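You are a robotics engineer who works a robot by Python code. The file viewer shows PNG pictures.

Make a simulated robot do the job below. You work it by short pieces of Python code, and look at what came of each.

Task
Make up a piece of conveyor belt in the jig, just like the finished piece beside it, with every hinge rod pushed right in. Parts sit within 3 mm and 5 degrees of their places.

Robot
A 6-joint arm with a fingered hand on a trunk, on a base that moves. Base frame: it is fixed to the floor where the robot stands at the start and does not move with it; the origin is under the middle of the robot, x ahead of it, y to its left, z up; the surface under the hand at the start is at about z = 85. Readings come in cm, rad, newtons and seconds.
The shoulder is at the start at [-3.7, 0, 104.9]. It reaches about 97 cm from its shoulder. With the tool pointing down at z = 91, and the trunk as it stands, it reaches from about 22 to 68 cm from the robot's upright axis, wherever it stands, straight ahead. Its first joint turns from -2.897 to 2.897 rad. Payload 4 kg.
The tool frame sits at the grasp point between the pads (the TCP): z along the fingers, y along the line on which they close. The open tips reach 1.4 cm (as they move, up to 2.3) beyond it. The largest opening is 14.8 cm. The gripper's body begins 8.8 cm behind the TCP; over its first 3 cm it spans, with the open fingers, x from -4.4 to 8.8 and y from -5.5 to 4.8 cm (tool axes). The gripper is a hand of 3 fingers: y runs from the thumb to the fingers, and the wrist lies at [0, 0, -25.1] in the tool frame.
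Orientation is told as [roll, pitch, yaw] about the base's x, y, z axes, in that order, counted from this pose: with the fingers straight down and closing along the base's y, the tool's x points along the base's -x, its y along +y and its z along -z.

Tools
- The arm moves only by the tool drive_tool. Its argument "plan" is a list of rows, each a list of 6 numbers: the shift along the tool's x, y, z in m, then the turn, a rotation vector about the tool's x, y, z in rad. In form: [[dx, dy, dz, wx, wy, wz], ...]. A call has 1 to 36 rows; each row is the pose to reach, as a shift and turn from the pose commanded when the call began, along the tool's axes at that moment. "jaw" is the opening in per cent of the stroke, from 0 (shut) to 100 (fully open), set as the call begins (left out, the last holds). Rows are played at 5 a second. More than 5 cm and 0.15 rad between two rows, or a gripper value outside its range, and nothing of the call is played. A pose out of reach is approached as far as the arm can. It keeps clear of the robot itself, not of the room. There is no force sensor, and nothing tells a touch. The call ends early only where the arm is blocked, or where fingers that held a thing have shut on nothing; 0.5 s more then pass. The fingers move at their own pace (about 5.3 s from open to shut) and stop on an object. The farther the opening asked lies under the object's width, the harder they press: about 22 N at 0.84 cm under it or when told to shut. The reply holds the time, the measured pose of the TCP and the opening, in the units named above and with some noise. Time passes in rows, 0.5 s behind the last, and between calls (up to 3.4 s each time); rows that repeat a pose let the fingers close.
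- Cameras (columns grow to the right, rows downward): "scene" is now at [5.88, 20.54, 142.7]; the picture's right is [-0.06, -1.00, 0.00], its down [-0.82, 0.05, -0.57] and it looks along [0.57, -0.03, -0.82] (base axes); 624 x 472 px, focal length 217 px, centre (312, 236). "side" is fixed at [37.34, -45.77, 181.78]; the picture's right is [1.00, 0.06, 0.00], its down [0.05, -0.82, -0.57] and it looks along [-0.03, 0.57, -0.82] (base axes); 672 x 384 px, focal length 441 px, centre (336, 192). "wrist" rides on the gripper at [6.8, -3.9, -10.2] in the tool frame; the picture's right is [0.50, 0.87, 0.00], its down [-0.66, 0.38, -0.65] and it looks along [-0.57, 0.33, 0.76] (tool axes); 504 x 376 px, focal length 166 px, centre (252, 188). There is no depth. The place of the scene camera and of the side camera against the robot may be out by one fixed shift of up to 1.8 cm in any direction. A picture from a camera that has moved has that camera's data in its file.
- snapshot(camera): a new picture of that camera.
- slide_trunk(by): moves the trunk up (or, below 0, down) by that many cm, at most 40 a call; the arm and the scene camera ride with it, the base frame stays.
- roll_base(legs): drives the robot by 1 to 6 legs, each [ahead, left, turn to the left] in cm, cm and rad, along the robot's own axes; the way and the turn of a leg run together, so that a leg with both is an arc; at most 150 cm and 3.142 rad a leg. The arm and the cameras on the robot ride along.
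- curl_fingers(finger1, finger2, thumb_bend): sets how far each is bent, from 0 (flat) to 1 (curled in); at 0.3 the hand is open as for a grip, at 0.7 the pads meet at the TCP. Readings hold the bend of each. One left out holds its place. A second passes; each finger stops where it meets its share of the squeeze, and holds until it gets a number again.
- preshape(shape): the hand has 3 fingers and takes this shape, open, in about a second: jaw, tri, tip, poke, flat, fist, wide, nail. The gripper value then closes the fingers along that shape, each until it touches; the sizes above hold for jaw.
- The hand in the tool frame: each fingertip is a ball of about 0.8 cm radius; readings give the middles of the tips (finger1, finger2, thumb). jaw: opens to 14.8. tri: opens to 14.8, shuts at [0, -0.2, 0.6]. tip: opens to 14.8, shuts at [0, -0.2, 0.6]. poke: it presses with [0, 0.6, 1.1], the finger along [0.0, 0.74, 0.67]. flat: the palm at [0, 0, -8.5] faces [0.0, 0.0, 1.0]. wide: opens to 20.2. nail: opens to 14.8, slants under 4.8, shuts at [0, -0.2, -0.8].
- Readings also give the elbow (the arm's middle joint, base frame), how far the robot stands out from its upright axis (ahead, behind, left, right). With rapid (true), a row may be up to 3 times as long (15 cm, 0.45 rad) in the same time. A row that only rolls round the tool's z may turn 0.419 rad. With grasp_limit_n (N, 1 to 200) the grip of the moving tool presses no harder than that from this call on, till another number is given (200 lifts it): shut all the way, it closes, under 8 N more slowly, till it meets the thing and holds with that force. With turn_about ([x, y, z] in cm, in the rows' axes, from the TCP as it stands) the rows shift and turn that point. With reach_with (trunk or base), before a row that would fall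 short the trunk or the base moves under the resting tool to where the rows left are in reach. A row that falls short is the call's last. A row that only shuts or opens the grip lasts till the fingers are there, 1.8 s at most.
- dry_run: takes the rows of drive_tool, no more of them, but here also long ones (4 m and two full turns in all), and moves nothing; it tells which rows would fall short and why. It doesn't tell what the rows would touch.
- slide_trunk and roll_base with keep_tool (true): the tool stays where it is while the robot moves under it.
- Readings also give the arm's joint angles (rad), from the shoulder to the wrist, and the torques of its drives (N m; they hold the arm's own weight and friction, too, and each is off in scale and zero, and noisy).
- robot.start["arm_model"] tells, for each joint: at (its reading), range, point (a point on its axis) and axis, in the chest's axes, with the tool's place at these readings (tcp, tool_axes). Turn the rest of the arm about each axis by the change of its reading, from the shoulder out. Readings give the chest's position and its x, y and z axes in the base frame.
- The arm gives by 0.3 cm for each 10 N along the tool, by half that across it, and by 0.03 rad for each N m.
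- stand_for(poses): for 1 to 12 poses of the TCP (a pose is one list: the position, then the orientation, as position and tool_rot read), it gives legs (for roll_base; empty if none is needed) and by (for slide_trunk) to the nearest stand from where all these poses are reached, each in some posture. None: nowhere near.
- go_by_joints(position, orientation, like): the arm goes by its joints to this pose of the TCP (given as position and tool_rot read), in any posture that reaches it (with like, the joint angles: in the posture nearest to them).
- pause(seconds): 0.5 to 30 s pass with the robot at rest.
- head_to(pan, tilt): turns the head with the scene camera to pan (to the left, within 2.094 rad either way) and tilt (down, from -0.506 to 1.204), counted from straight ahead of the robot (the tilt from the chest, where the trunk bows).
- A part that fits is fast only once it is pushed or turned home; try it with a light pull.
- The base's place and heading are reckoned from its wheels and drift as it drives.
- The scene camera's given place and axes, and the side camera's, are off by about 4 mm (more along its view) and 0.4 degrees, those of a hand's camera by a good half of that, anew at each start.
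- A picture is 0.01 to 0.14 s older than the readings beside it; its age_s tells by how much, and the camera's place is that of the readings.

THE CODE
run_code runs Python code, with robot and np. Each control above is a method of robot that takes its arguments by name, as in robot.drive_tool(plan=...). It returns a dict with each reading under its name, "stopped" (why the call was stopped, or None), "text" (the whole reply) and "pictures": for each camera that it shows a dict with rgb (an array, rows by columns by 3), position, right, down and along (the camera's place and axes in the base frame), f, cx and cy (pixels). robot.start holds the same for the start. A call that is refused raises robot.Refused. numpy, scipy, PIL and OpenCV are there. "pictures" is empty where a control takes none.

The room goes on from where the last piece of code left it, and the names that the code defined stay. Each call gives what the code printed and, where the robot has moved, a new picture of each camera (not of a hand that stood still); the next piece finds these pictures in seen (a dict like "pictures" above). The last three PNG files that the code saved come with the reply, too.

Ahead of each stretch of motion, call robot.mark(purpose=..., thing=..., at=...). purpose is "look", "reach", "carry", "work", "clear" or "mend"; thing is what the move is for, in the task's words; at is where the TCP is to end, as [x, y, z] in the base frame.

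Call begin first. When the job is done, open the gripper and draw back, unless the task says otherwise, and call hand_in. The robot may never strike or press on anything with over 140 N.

Request:
begin()

```text
The code runs in /workdir/runs/start0.
time: 0.0
position: [25.37, 23.61, 110.22]
tool_rot: [0.002, 0.001, 0.001]
opening: 14.81
shape: jaw
bend: [0.3, 0.3, 0.3]
fingertips: [[7.08, 4.09, 0.57], [-7.13, 4.06, 0.58], [-0.07, -8.19, 0.63]]
joint angles: [-0.796, -0.147, 0.0, 1.899, -0.134, 1.265, -0.742]
joint torques: [-0.41, -8.48, 0.37, -6.95, 0.05, 0.04, 0.01]
elbow: [2.08, -1.15, 142.31]
trunk travel left (down, up): [-20.1, 11.6]
robot x, y, heading: [-0.52, -0.18, 0.003]
stands out: [33.5, 30.9, 33.8, 26.0]
chest position: [-6.6, 0.06, 105.47]
chest axes: [[0.9839, 0.0, -0.1786], [0.0, 1.0, 0.0], [0.1786, 0.0, 0.9839]]
head pan, tilt: [-0.056, 0.963]
at 0 s; pictures: scene, wrist, side
```

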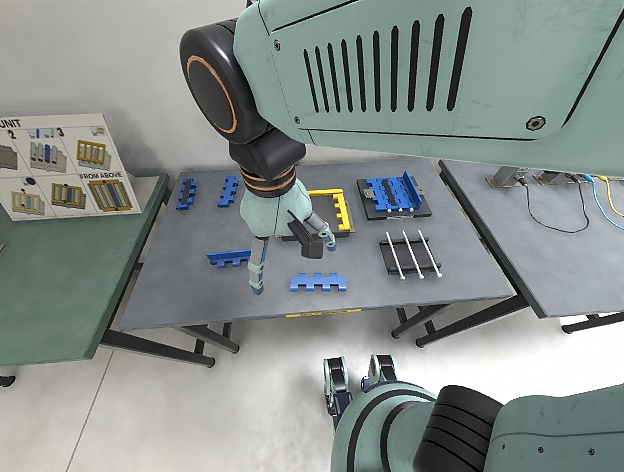

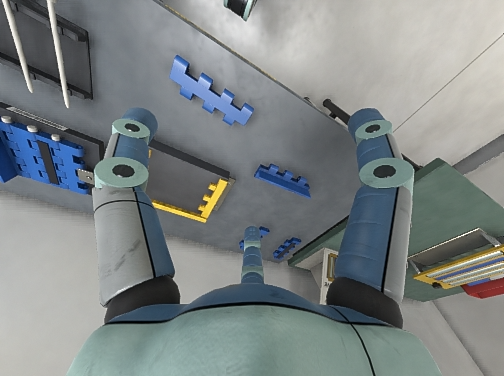

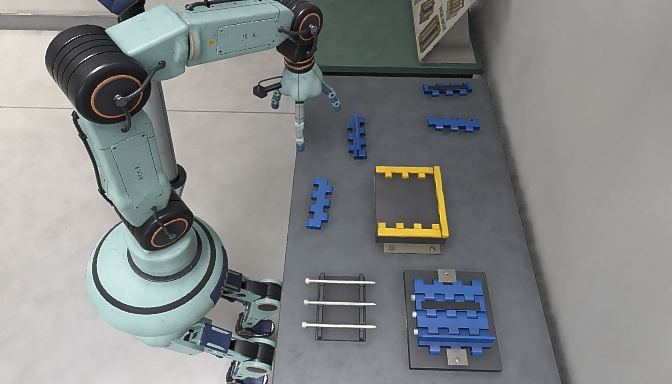

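```python
import numpy as np, cv2
from PIL import Image
S=robot.start
print(S.keys())
for k,p in S['pictures'].items():
    print(k,{a:b for a,b in p.items() if a!='rgb'},p['rgb'].shape)
print(S['arm_model'])
def crop(p,box,s,name):
    im=Image.fromarray(np.asarray(p['rgb'] if isinstance(p,dict) else p).astype(np.uint8)).crop(box)
    im=im.resize((im.width*s,im.height*s),Image.BICUBIC); im.save(name)
P=S['pictures']
crop(P['side'],(290,240,520,384),6,'a.png')
crop(P['side'],(290,70,520,260),6,'b.png')
crop(P['scene'],(0,100,160,230),8,'c.png')
```

```text
dict_keys(['stopped', 'text', 'time', 'position', 'tool_rot', 'opening', 'shape', 'bend', 'fingertips', 'joint angles', 'joint torques', 'elbow', 'trunk travel left (down, up)', 'robot x, y, heading', 'stands out', 'chest position', 'chest axes', 'head pan, tilt', 'pictures', 'arm_model'])
scene {'position': array([  5.88,  20.54, 142.7 ]), 'right': array([-0.0565, -0.9984,  0.    ]), 'down': array([-0.8203,  0.0464, -0.57  ]), 'along': array([ 0.5691, -0.0322, -0.8216]), 'f': 217.2, 'cx': 312.0, 'cy': 236.0, 'age_s': 0.035} (472, 624, 3)
wrist {'position': array([ 18.53,  19.64, 120.54]), 'right': array([-0.5   ,  0.866 ,  0.0009]), 'down': array([0.6558, 0.378 , 0.6535]), 'along': array([ 0.5656,  0.3274, -0.7569]), 'f': 166.4, 'cx': 252.0, 'cy': 188.0, 'age_s': 0.017} (376, 504, 3)
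side {'position': array([ 37.34, -45.77, 181.78]), 'right': array([0.9983, 0.0583, 0.    ]), 'down': array([ 0.0478, -0.8191, -0.5717]), 'along': array([-0.0333,  0.5707, -0.8205]), 'f': 440.6, 'cx': 336.0, 'cy': 192.0, 'age_s': 0.044} (384, 672, 3)
{'at': [-0.79587, -0.14573, 0.0, 1.89874, -0.13422, 1.26484, -0.74246], 'range': [[-2.86234, 2.86234], [-1.46608, 2.05949], [0.0, 0.0], [0.03491, 2.56563], [-2.86234, 2.86234], [-2.00713, 2.00713], [-3.00197, 3.00197]], 'point': [[3.0, 0.0, -16.75], [3.0, 0.0, 0.0], [1.86, -1.17, 11.11], [1.83, -1.2, 37.6], [9.92, 7.07, 39.33], [26.09, 23.58, 35.07], [27.34, 23.58, 28.19]], 'axis': [[0.0, 0.0, -1.0], [-0.7144, 0.6997, 0.0], [0.0, 0.0, 0.0], [-0.7144, 0.6997, 0.0], [0.6881, 0.7026, -0.1812], [-0.725, 0.6761, -0.1316], [0.1786, 0.0, -0.9839]], 'slides': [False, False, False, False, False, False, False], 'tcp': [30.57, 23.58, 10.41], 'tool_axes': [[-0.9839, 0.0, -0.1786], [0.0, 1.0, 0.0], [0.1786, 0.0, -0.9839]]}
at 0 s; pictures: a.png, b.png, c.png
```

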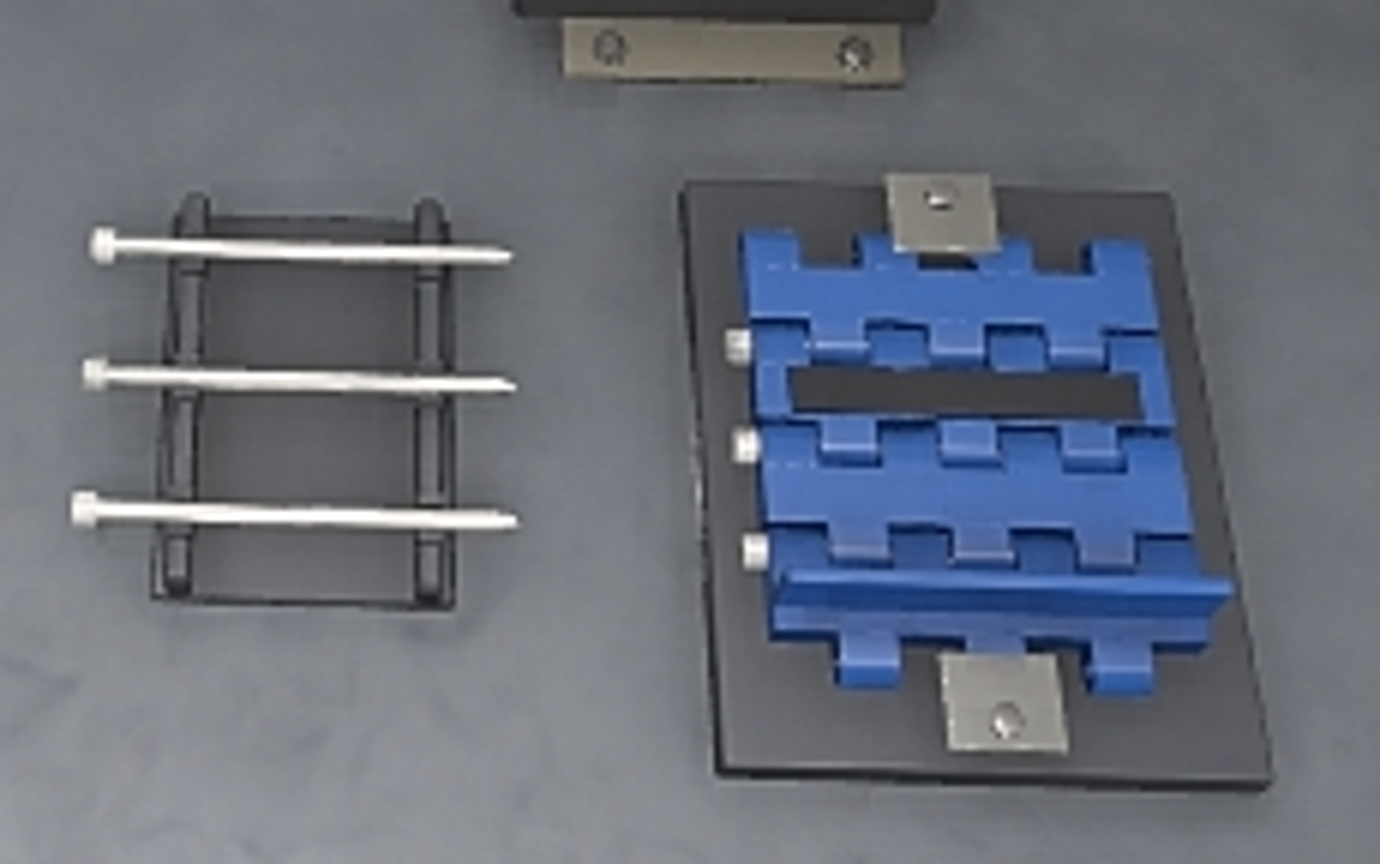

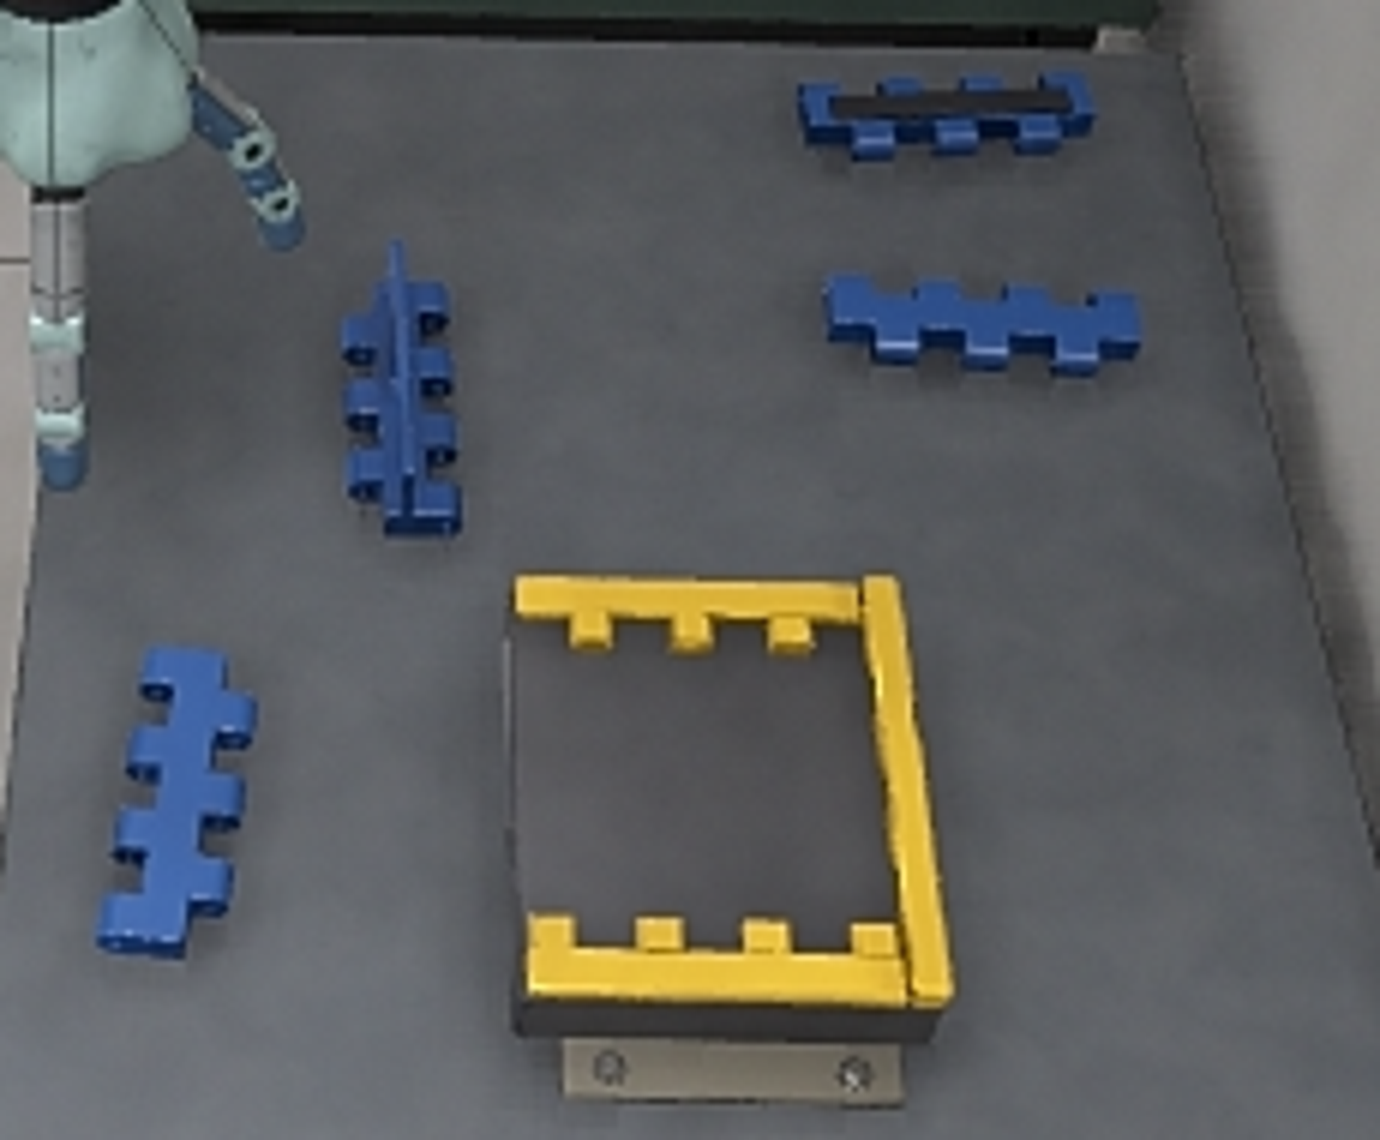

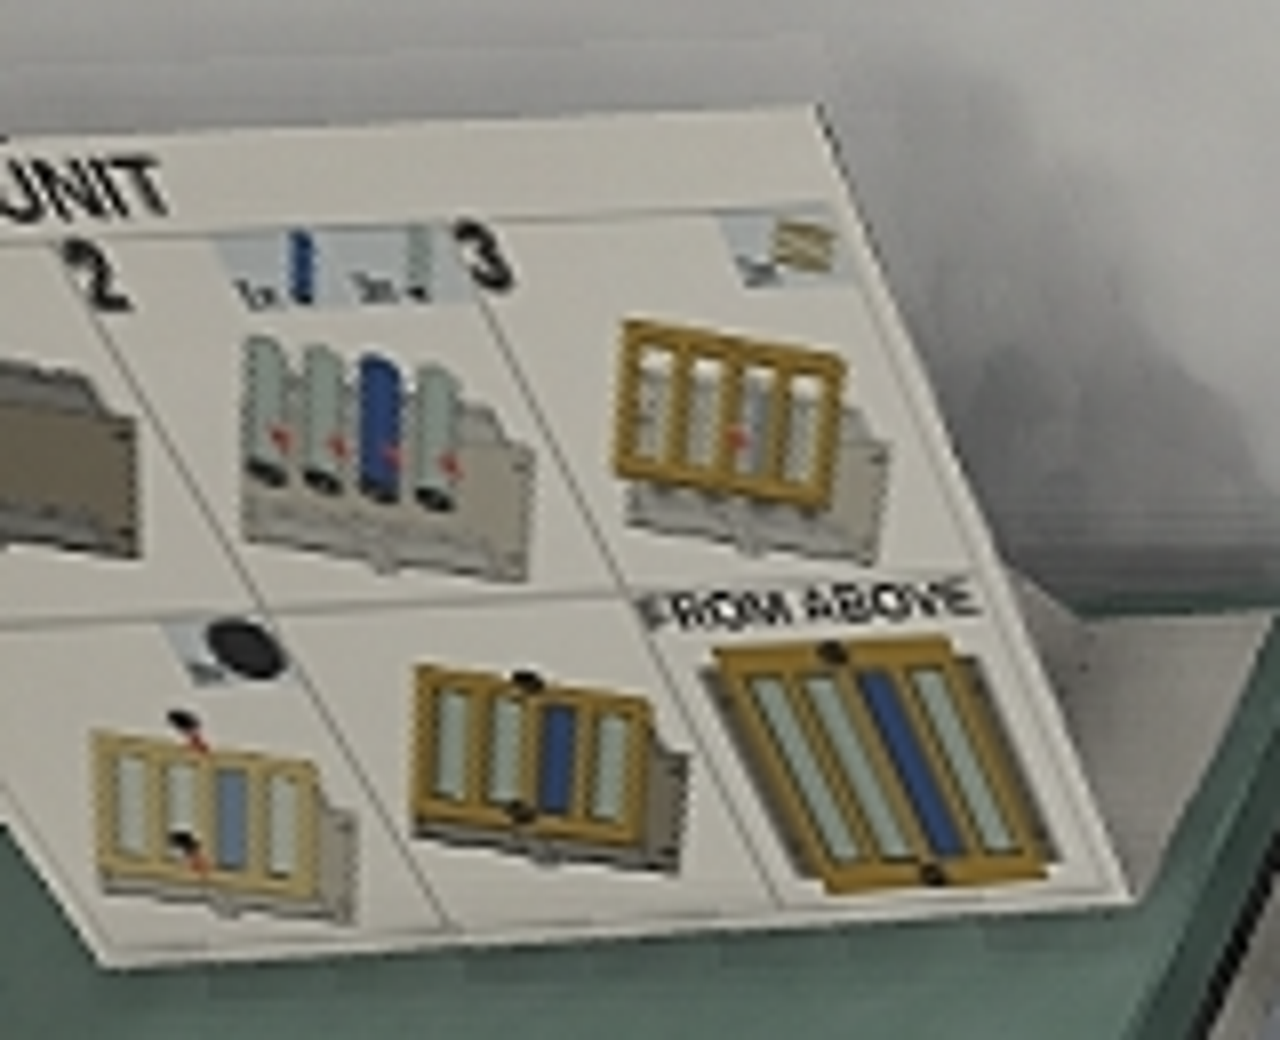

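```python
def snap(cam,n=6):
    ims=[];ps=[]
    for i in range(n):
        r=robot.snapshot(camera=cam); p=r['pictures'][cam]; ims.append(p['rgb'].astype(float)); ps.append(p)
    q=dict(p); q['rgb']=np.mean(ims,0)
    for k in ['position','right','down','along']: q[k]=np.mean([a[k] for a in ps],0)
    q['r']=r
    return q
sc0=snap('scene');sd0=snap('side');wr0=snap('wrist')
print(sc0['r']['text'])
for p in (sc0,sd0,wr0): print(p['position'],p['along'])
crop(sc0,(270,160,460,330),7,'a.png')
crop(sc0,(160,160,360,310),7,'b.png')
crop(wr0,(0,0,330,270),4,'c.png')
```

```text
taken
[  5.88  20.54 142.7 ] [ 0.5691 -0.0322 -0.8216]
[ 37.34 -45.77 181.78] [-0.0333  0.5707 -0.8205]
[ 18.53  19.64 120.54] [ 0.5656  0.3274 -0.7569]
at 0 s; pictures: a.png, b.png, c.png
```

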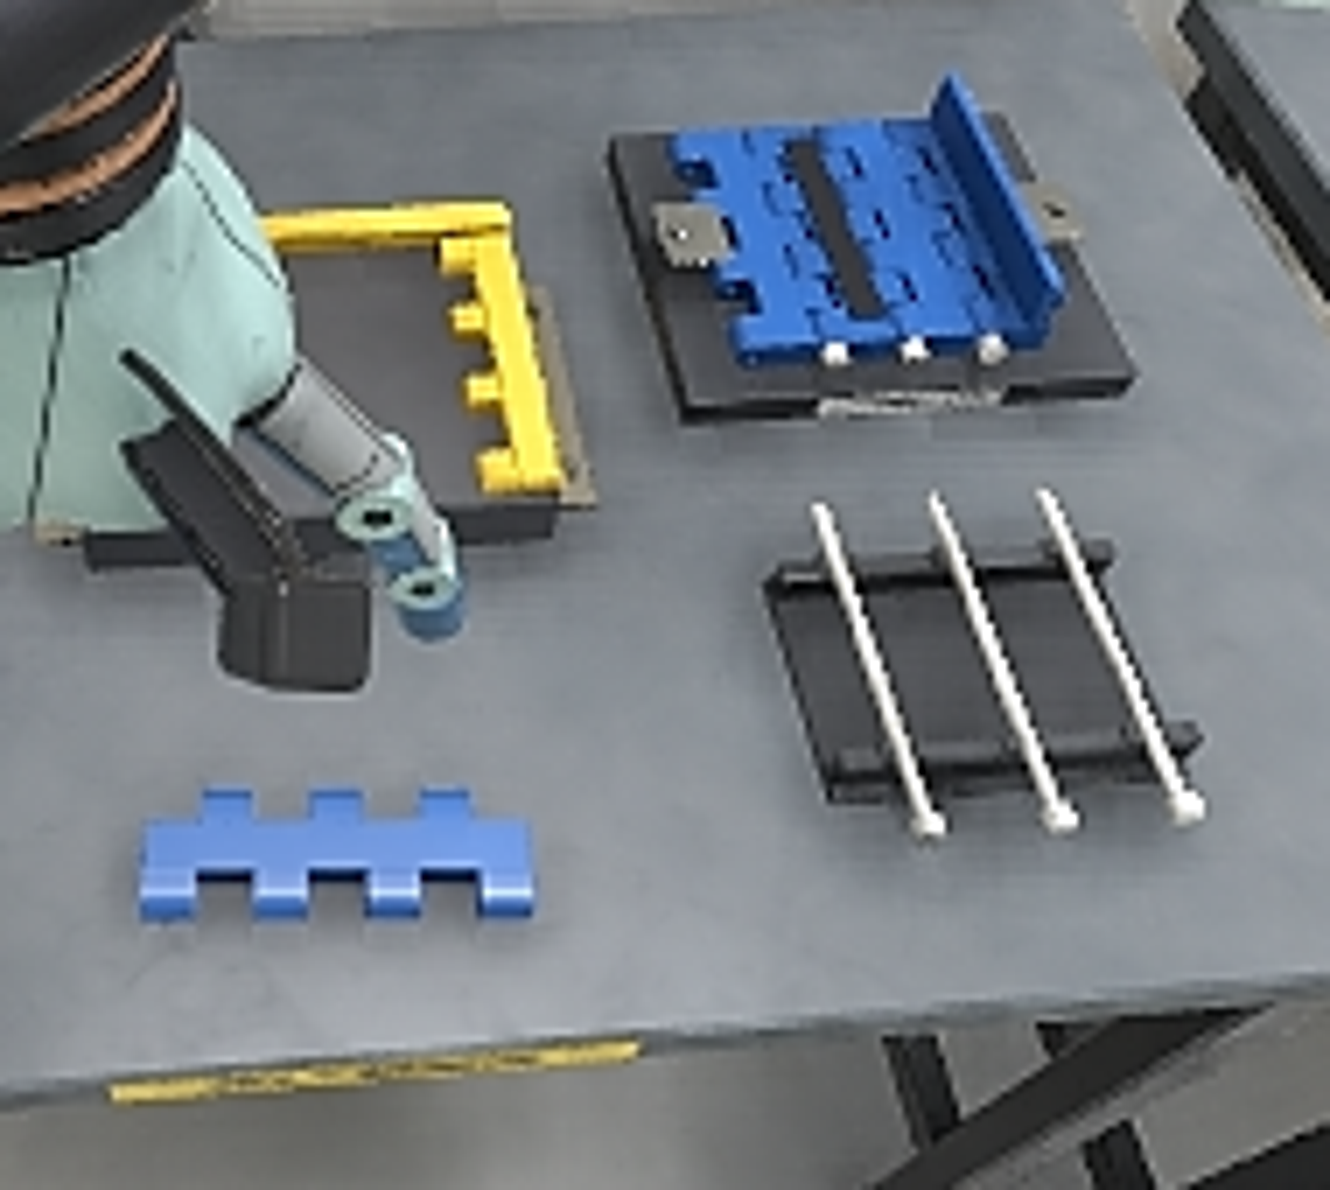

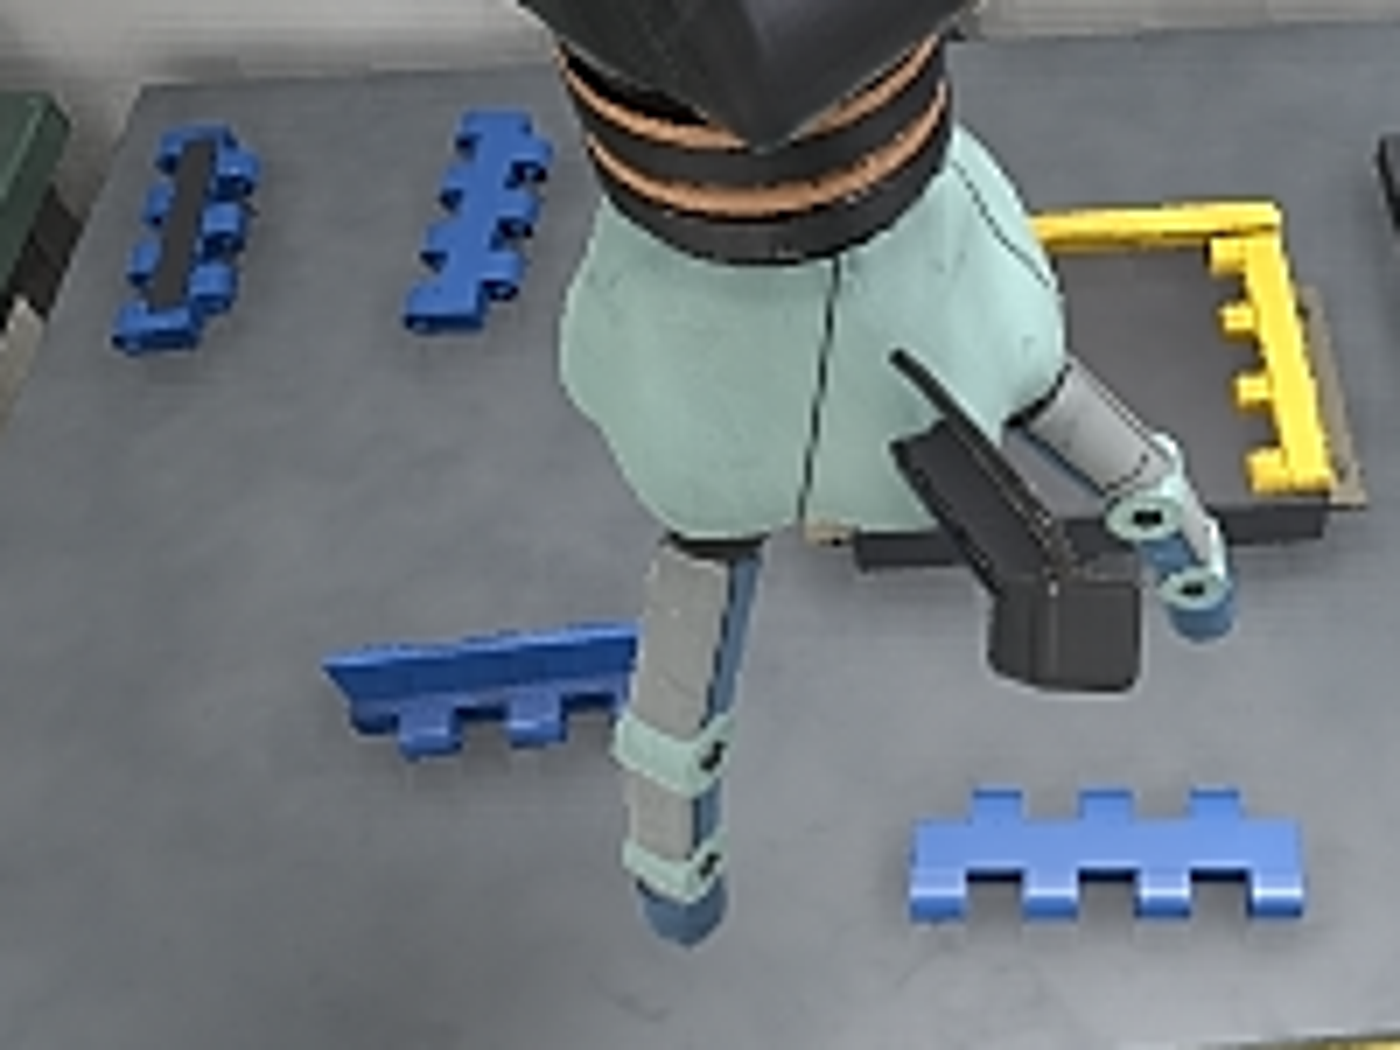

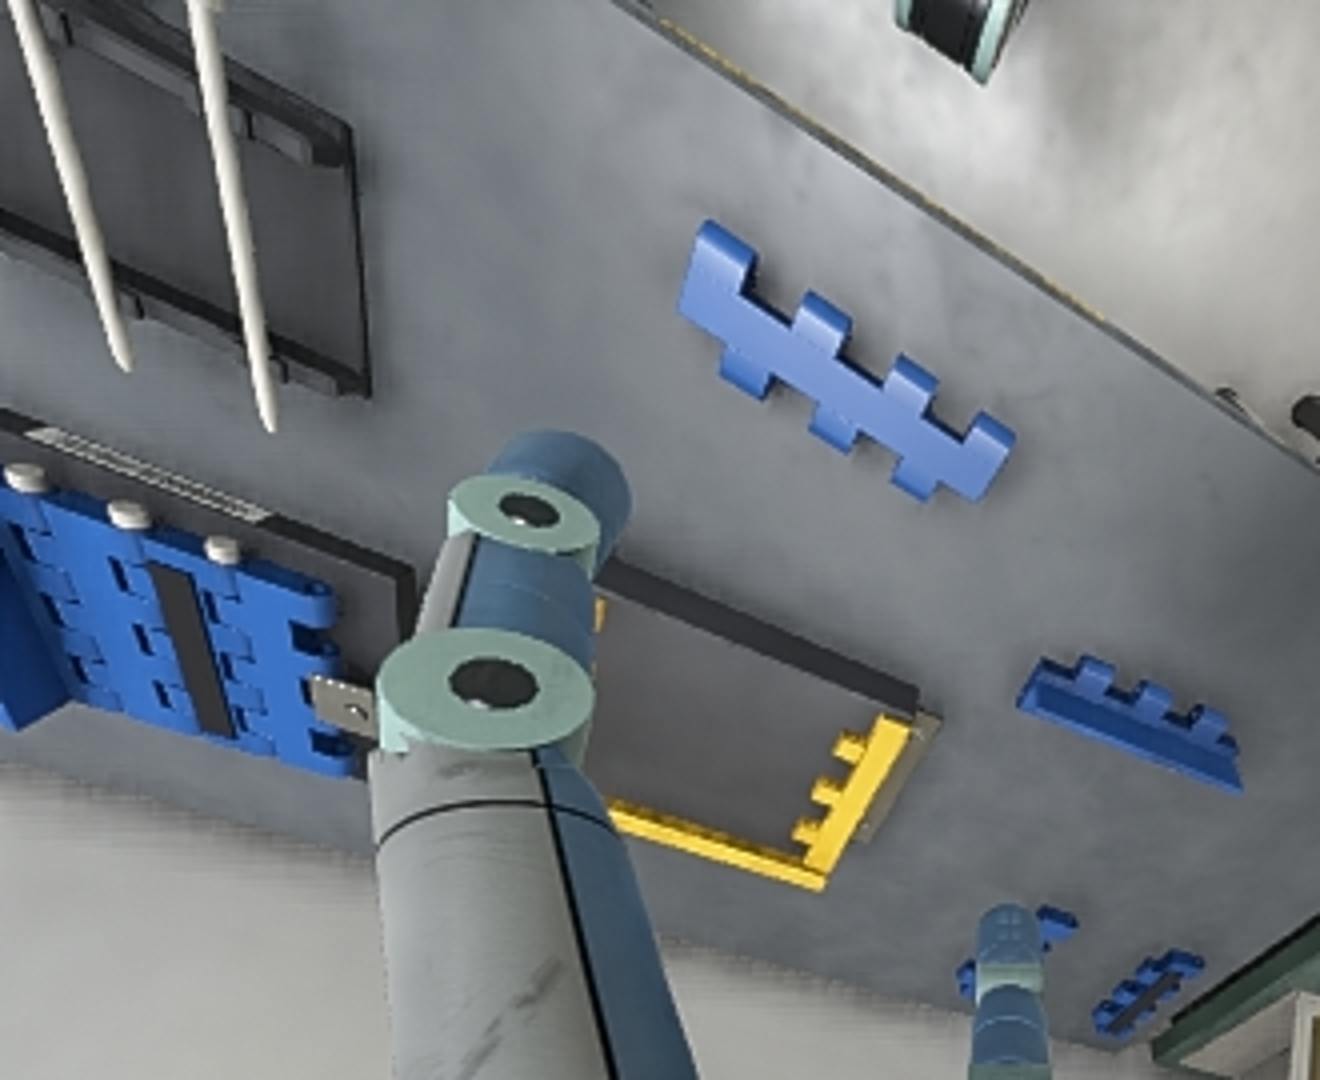

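```python
from scipy.spatial.transform import Rotation as Rot
from scipy.optimize import least_squares
np.set_printoptions(precision=3,suppress=True,linewidth=160)
def ray(p,uv):
    d=p['along']+p['right']*(uv[0]-p['cx'])/p['f']+p['down']*(uv[1]-p['cy'])/p['f']; return d/np.linalg.norm(d)
def proj(p,X):
    X=np.asarray(X,float)-p['position']; z=X@p['along']
    return np.stack([p['cx']+p['f']*(X@p['right'])/z,p['cy']+p['f']*(X@p['down'])/z],-1)
def bp(p,uv,z):
    d=ray(p,uv); return p['position']+d*(z-p['position'][2])/d[2]
def tri(obs):
    A=np.zeros((3,3));b=np.zeros(3)
    for p,uv in obs:
        d=ray(p,uv);M=np.eye(3)-np.outer(d,d);A+=M;b+=M@p['position']
    X=np.linalg.solve(A,b); return X,[np.round(proj(p,X)-uv,1) for p,uv in obs]
def ortho(p,z,xr,yr,s=30):
    # picture: right = -y, up = +x
    ys=yr[1]-(np.arange(int((yr[1]-yr[0])*s))+.5)/s; xs=xr[1]-(np.arange(int((xr[1]-xr[0])*s))+.5)/s
    Y,X=np.meshgrid(ys,xs); uv=proj(p,np.stack([X,Y,np.full_like(X,z)],-1)).astype(np.float32)-.5
    return np.clip(cv2.remap(np.asarray(p['rgb'],np.float32),uv[...,0],uv[...,1],cv2.INTER_CUBIC),0,255).astype(np.uint8)
def grid(im,xr,yr,s,step=5):
    im=im.copy()
    for x in np.arange(np.ceil(xr[0]/step)*step,xr[1],step):
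        r=int((xr[1]-x)*s); cv2.line(im,(0,r),(12,r),(255,0,0),1); cv2.putText(im,'%g'%x,(12,r+4),0,.45,(255,60,60),1)
        for y in np.arange(np.ceil(yr[0]/step)*step,yr[1],step): cv2.drawMarker(im,(int((yr[1]-y)*s),r),(255,0,0),cv2.MARKER_CROSS,5)
    for y in np.arange(np.ceil(yr[0]/step)*step,yr[1],step):
        c=int((yr[1]-y)*s); cv2.line(im,(c,0),(c,12),(255,0,0),1); cv2.putText(im,'%g'%y,(c-8,26),0,.45,(255,60,60),1)
    return im
sa=lambda x,y:(290+x/6,240+y/6); sb=lambda x,y:(290+x/6,70+y/6)
ca=lambda x,y:(270+x/7,160+y/7); cb=lambda x,y:(160+x/7,160+y/7); w=lambda x,y:(x/4,y/4)
pts={
'rod1tip':[(sd0,sa(515,257)),(sc0,ca(818,503)),(wr0,w(273,433))],
'rod2tip':[(sd0,sa(517,386)),(sc0,ca(932,492)),(wr0,w(128,372))],
'rod3tip':[(sd0,sa(520,521)),(sc0,ca(1042,487))],
'rod1head':[(sd0,sa(103,245)),(sc0,ca(929,822))],
'rod2head':[(sd0,sa(96,373)),(sc0,ca(1060,815))],
'rod3head':[(sd0,sa(85,508)),(sc0,ca(1186,806))],
'fh1':[(sd0,sa(738,345)),(sc0,ca(835,352)),(wr0,w(223,549))],
'fh2':[(sd0,sa(746,444)),(sc0,ca(914,349)),(wr0,w(130,514))],
'fh3':[(sd0,sa(755,551)),(sc0,ca(991,347)),(wr0,w(26,478))],
'A_c1':[(sd0,sb(186,930)),(sc0,ca(530,820)),(wr0,w(677,312))],
'A_c2':[(sd0,sb(226,652)),(sc0,ca(145,820)),(wr0,w(978,503))],
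'jig_far_left':[(sd0,sb(897,577)),(wr0,w(823,890))],
'jig_near_left':[(sd0,sb(517,577)),(wr0,w(910,727))],
'jig_far_right':[(sd0,sb(953,992)),(sc0,ca(508,203))],
'plate_nl':[(sd0,sa(685,182)),(sc0,ca(686,405)),(wr0,w(398,578))],
}
for k,o in pts.items():
    print(k,*tri(o))
    if len(o)==3: print('    ',tri(o[:2])[0],tri([o[0],o[2]])[0])
xr,yr=(20,80),(-25,65)
Image.fromarray(grid(ortho(sd0,86.3,xr,yr,16),xr,yr,16)).save('a.png')
Image.fromarray(grid(ortho(sc0,86.3,xr,yr,16),xr,yr,16)).save('b.png')
Image.fromarray(grid(ortho(wr0,86.3,xr,yr,16),xr,yr,16)).save('c.png')
```

```text
rod1tip [43.813 -5.098 87.726] [array([-1. ,  0.5]), array([0.5, 1. ]), array([1. , 3.5])]
     [44.066 -4.992 87.864] [43.682 -5.159 87.594]
rod2tip [ 43.909 -10.208  87.882] [array([-1. ,  0.5]), array([0.5, 1.3]), array([1. , 4.2])]
     [ 44.184 -10.117  88.094] [ 43.749 -10.261  87.69 ]
rod3tip [ 44.276 -15.113  88.038] [array([ 0.1, -0. ]), array([0.1, 0.1])]
rod1head [28.578 -5.419 88.021] [array([ 0.7, -0.4]), array([0.5, 0.6])]
rod2head [ 28.696 -10.52   88.02 ] [array([ 0.2, -0.1]), array([0.2, 0.2])]
rod3head [ 28.788 -15.536  88.03 ] [array([ 0.2, -0.1]), array([0.2, 0.2])]
fh1 [52.195 -8.1   87.773] [array([-0.6,  0.5]), array([0.6, 1.7]), array([0.5, 3.7])]
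     [52.435 -7.983 88.113] [51.994 -8.178 87.506]
fh2 [ 52.271 -11.887  87.736] [array([-0.9,  0.7]), array([0.4, 1.5]), array([0.5, 3.9])]
     [ 52.512 -11.774  88.089] [ 52.097 -11.937  87.473]
fh3 [ 52.401 -15.736  87.684] [array([-1. ,  0.6]), array([0.6, 1.1]), array([1.4, 3.7])]
     [ 52.66  -15.604  87.875] [ 52.251 -15.816  87.527]
A_c1 [29.944  9.805 86.911] [array([-1.6,  0.6]), array([0.2, 0.8]), array([0.1, 4.4])]
     [30.261  9.891 86.95 ] [29.853  9.8   86.767]
A_c2 [30.848 24.884 86.262] [array([-0.4,  0.1]), array([0.6, 1.6]), array([-0.4,  3. ])]
     [31.098 24.939 86.433] [30.687 24.919 85.9  ]
jig_far_left [60.458 27.994 89.701] [array([-0.3,  0.7]), array([0.3, 0.6])]
jig_near_left [43.623 27.394 89.04 ] [array([-0.7,  1.1]), array([0.5, 1.3])]
jig_far_right [61.018  6.855 90.516] [array([ 0.2, -0.2]), array([0.1, 0.1])]
plate_nl [50.623 -0.972 86.409] [array([-0.5,  0.4]), array([0.8, 1.3]), array([0.9, 3.1])]
     [50.868 -0.819 86.58 ] [50.443 -1.092 86.256]
at 0 s; pictures: a.png, b.png, c.png
```

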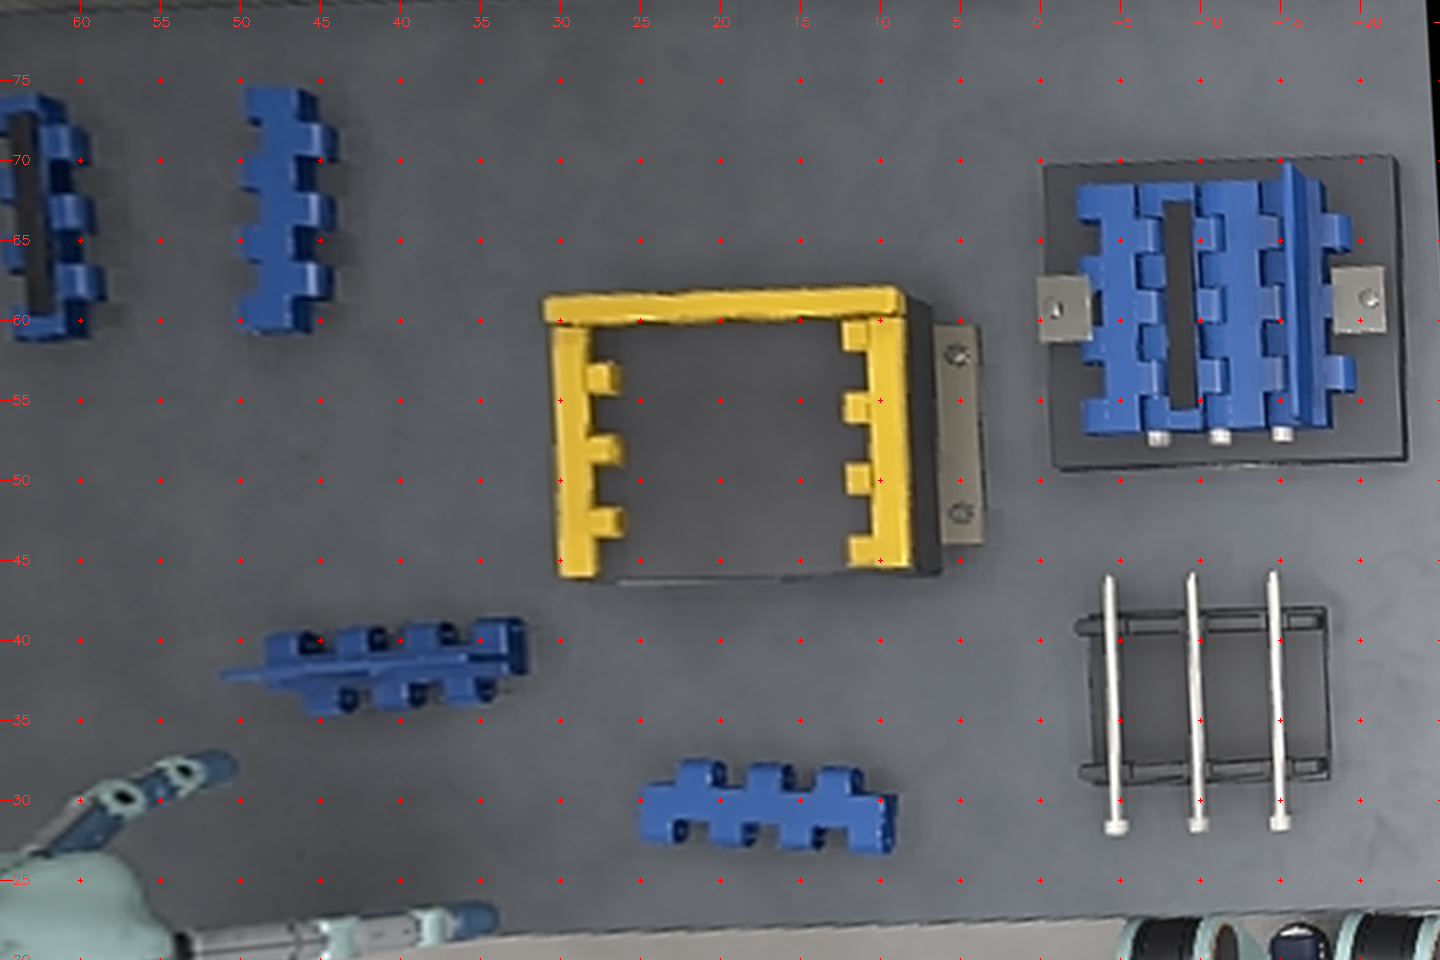

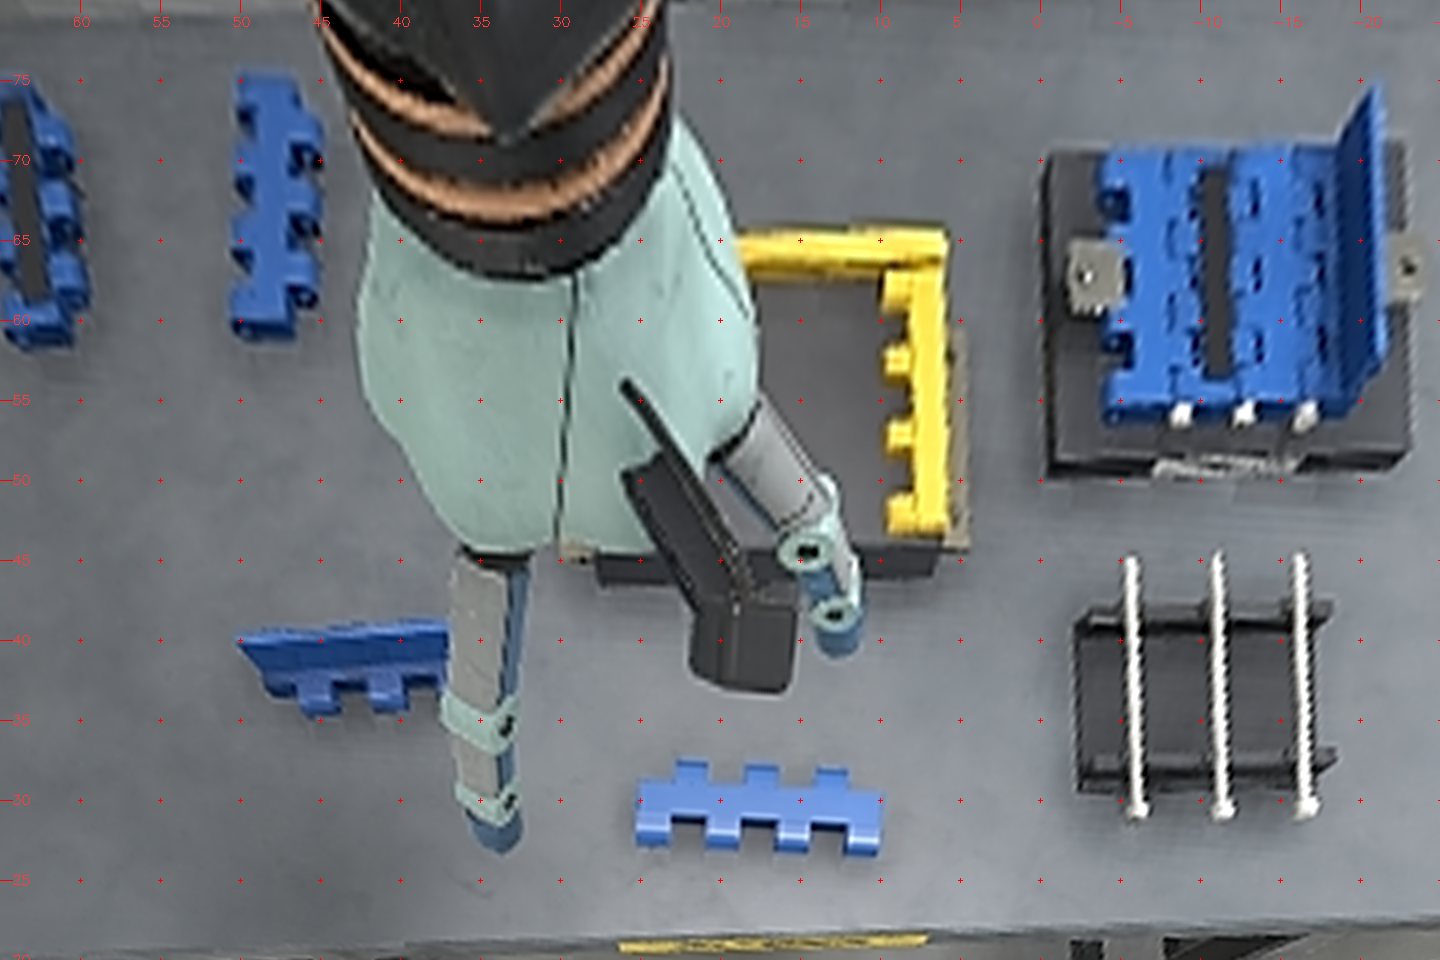

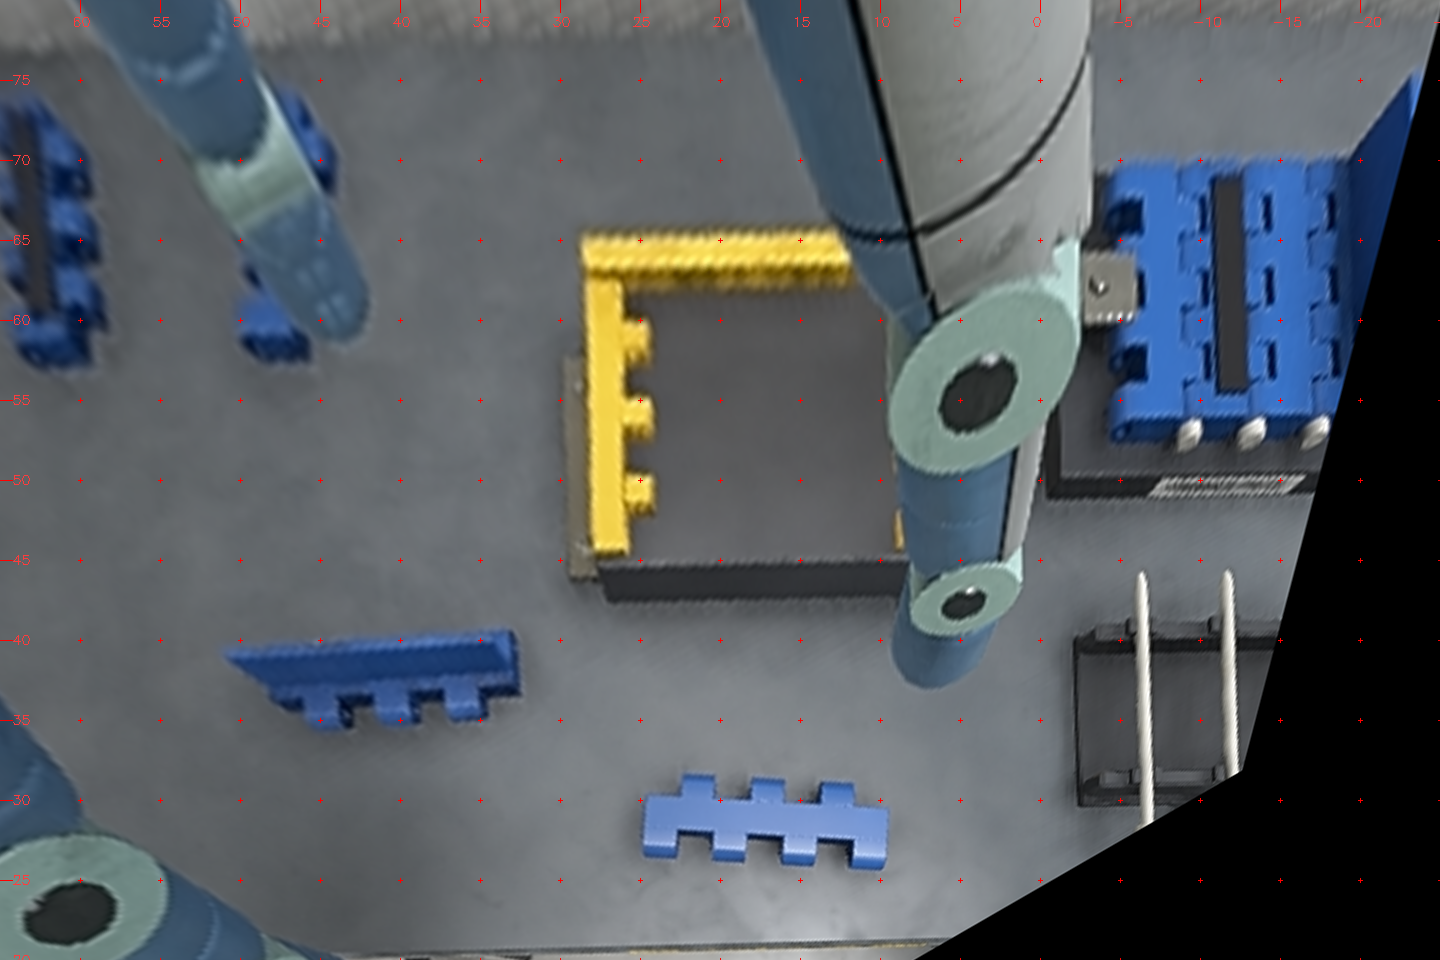

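```python
pi=np.pi
poses=[[28.7,17.2,87.2,0,0,-pi/2],[65.3,62,87.2,0,0,-pi],[65.3,62,94,0,0,-pi],[66,47.5,94,0,0,-pi],[38,40,90,0,0,-pi/2],[51,22,90,0,0,-pi],[51,11,93,0,0,0],[33,-15.7,88.5,0,0,0],[30,21,90,0,0,0],[28.7,17.2,97,0,0,-pi/2]]
print(robot.stand_for(poses=poses))
for uv in [(235,348),(212,362),(396,335),(421,343),(335,358),(385,355),(326,410)]:
    print(uv,bp(sc0,uv,0),bp(sc0,uv,30))
print(tri([(sc0,(335,360)),(sd0,(278,290))]))
print([bp(sc0,uv,85) for uv in [(121,328),(516,293),(180,172),(430,158)]])
crop(sc0,(80,260,560,472),3,'a.png')
crop(sd0,(60,150,330,384),5,'b.png')
crop(sd0,(240,40,360,160),9,'c.png')
```

```text
{'stopped': None, 'text': 'legs: [[7.5, 37.5, 0.0]]\nby: 10.0', 'legs': [[7.5, 37.5, 0.0]], 'by': 10.0, 'pictures': {}}
(235, 348) [27.133 64.759  0.   ] [22.665 55.463 30.   ]
(212, 362) [20.648 76.813  0.   ] [17.543 64.982 30.   ]
(396, 335) [ 28.756 -31.87    0.   ] [ 23.946 -20.852  30.   ]
(421, 343) [ 23.567 -45.526   0.   ] [ 19.849 -31.637  30.   ]
(335, 358) [18.673  6.559  0.   ] [15.984  9.499 30.   ]
(385, 355) [ 18.551 -22.543   0.   ] [ 15.887 -13.486  30.   ]
(326, 410) [-4.356 13.911  0.   ] [-2.204 15.304 30.   ]
(array([14.373, 10.716, 41.103]), [array([-0.1, -0.3]), array([-0.3,  0.1])])
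[array([20.607, 67.514, 85.   ]), array([ 23.749, -36.362,  85.   ]), array([80.485, 70.052, 85.   ]), array([ 83.791, -34.763,  85.   ])]
at 0 s; pictures: scene, wrist, side, a.png, b.png, c.png
```

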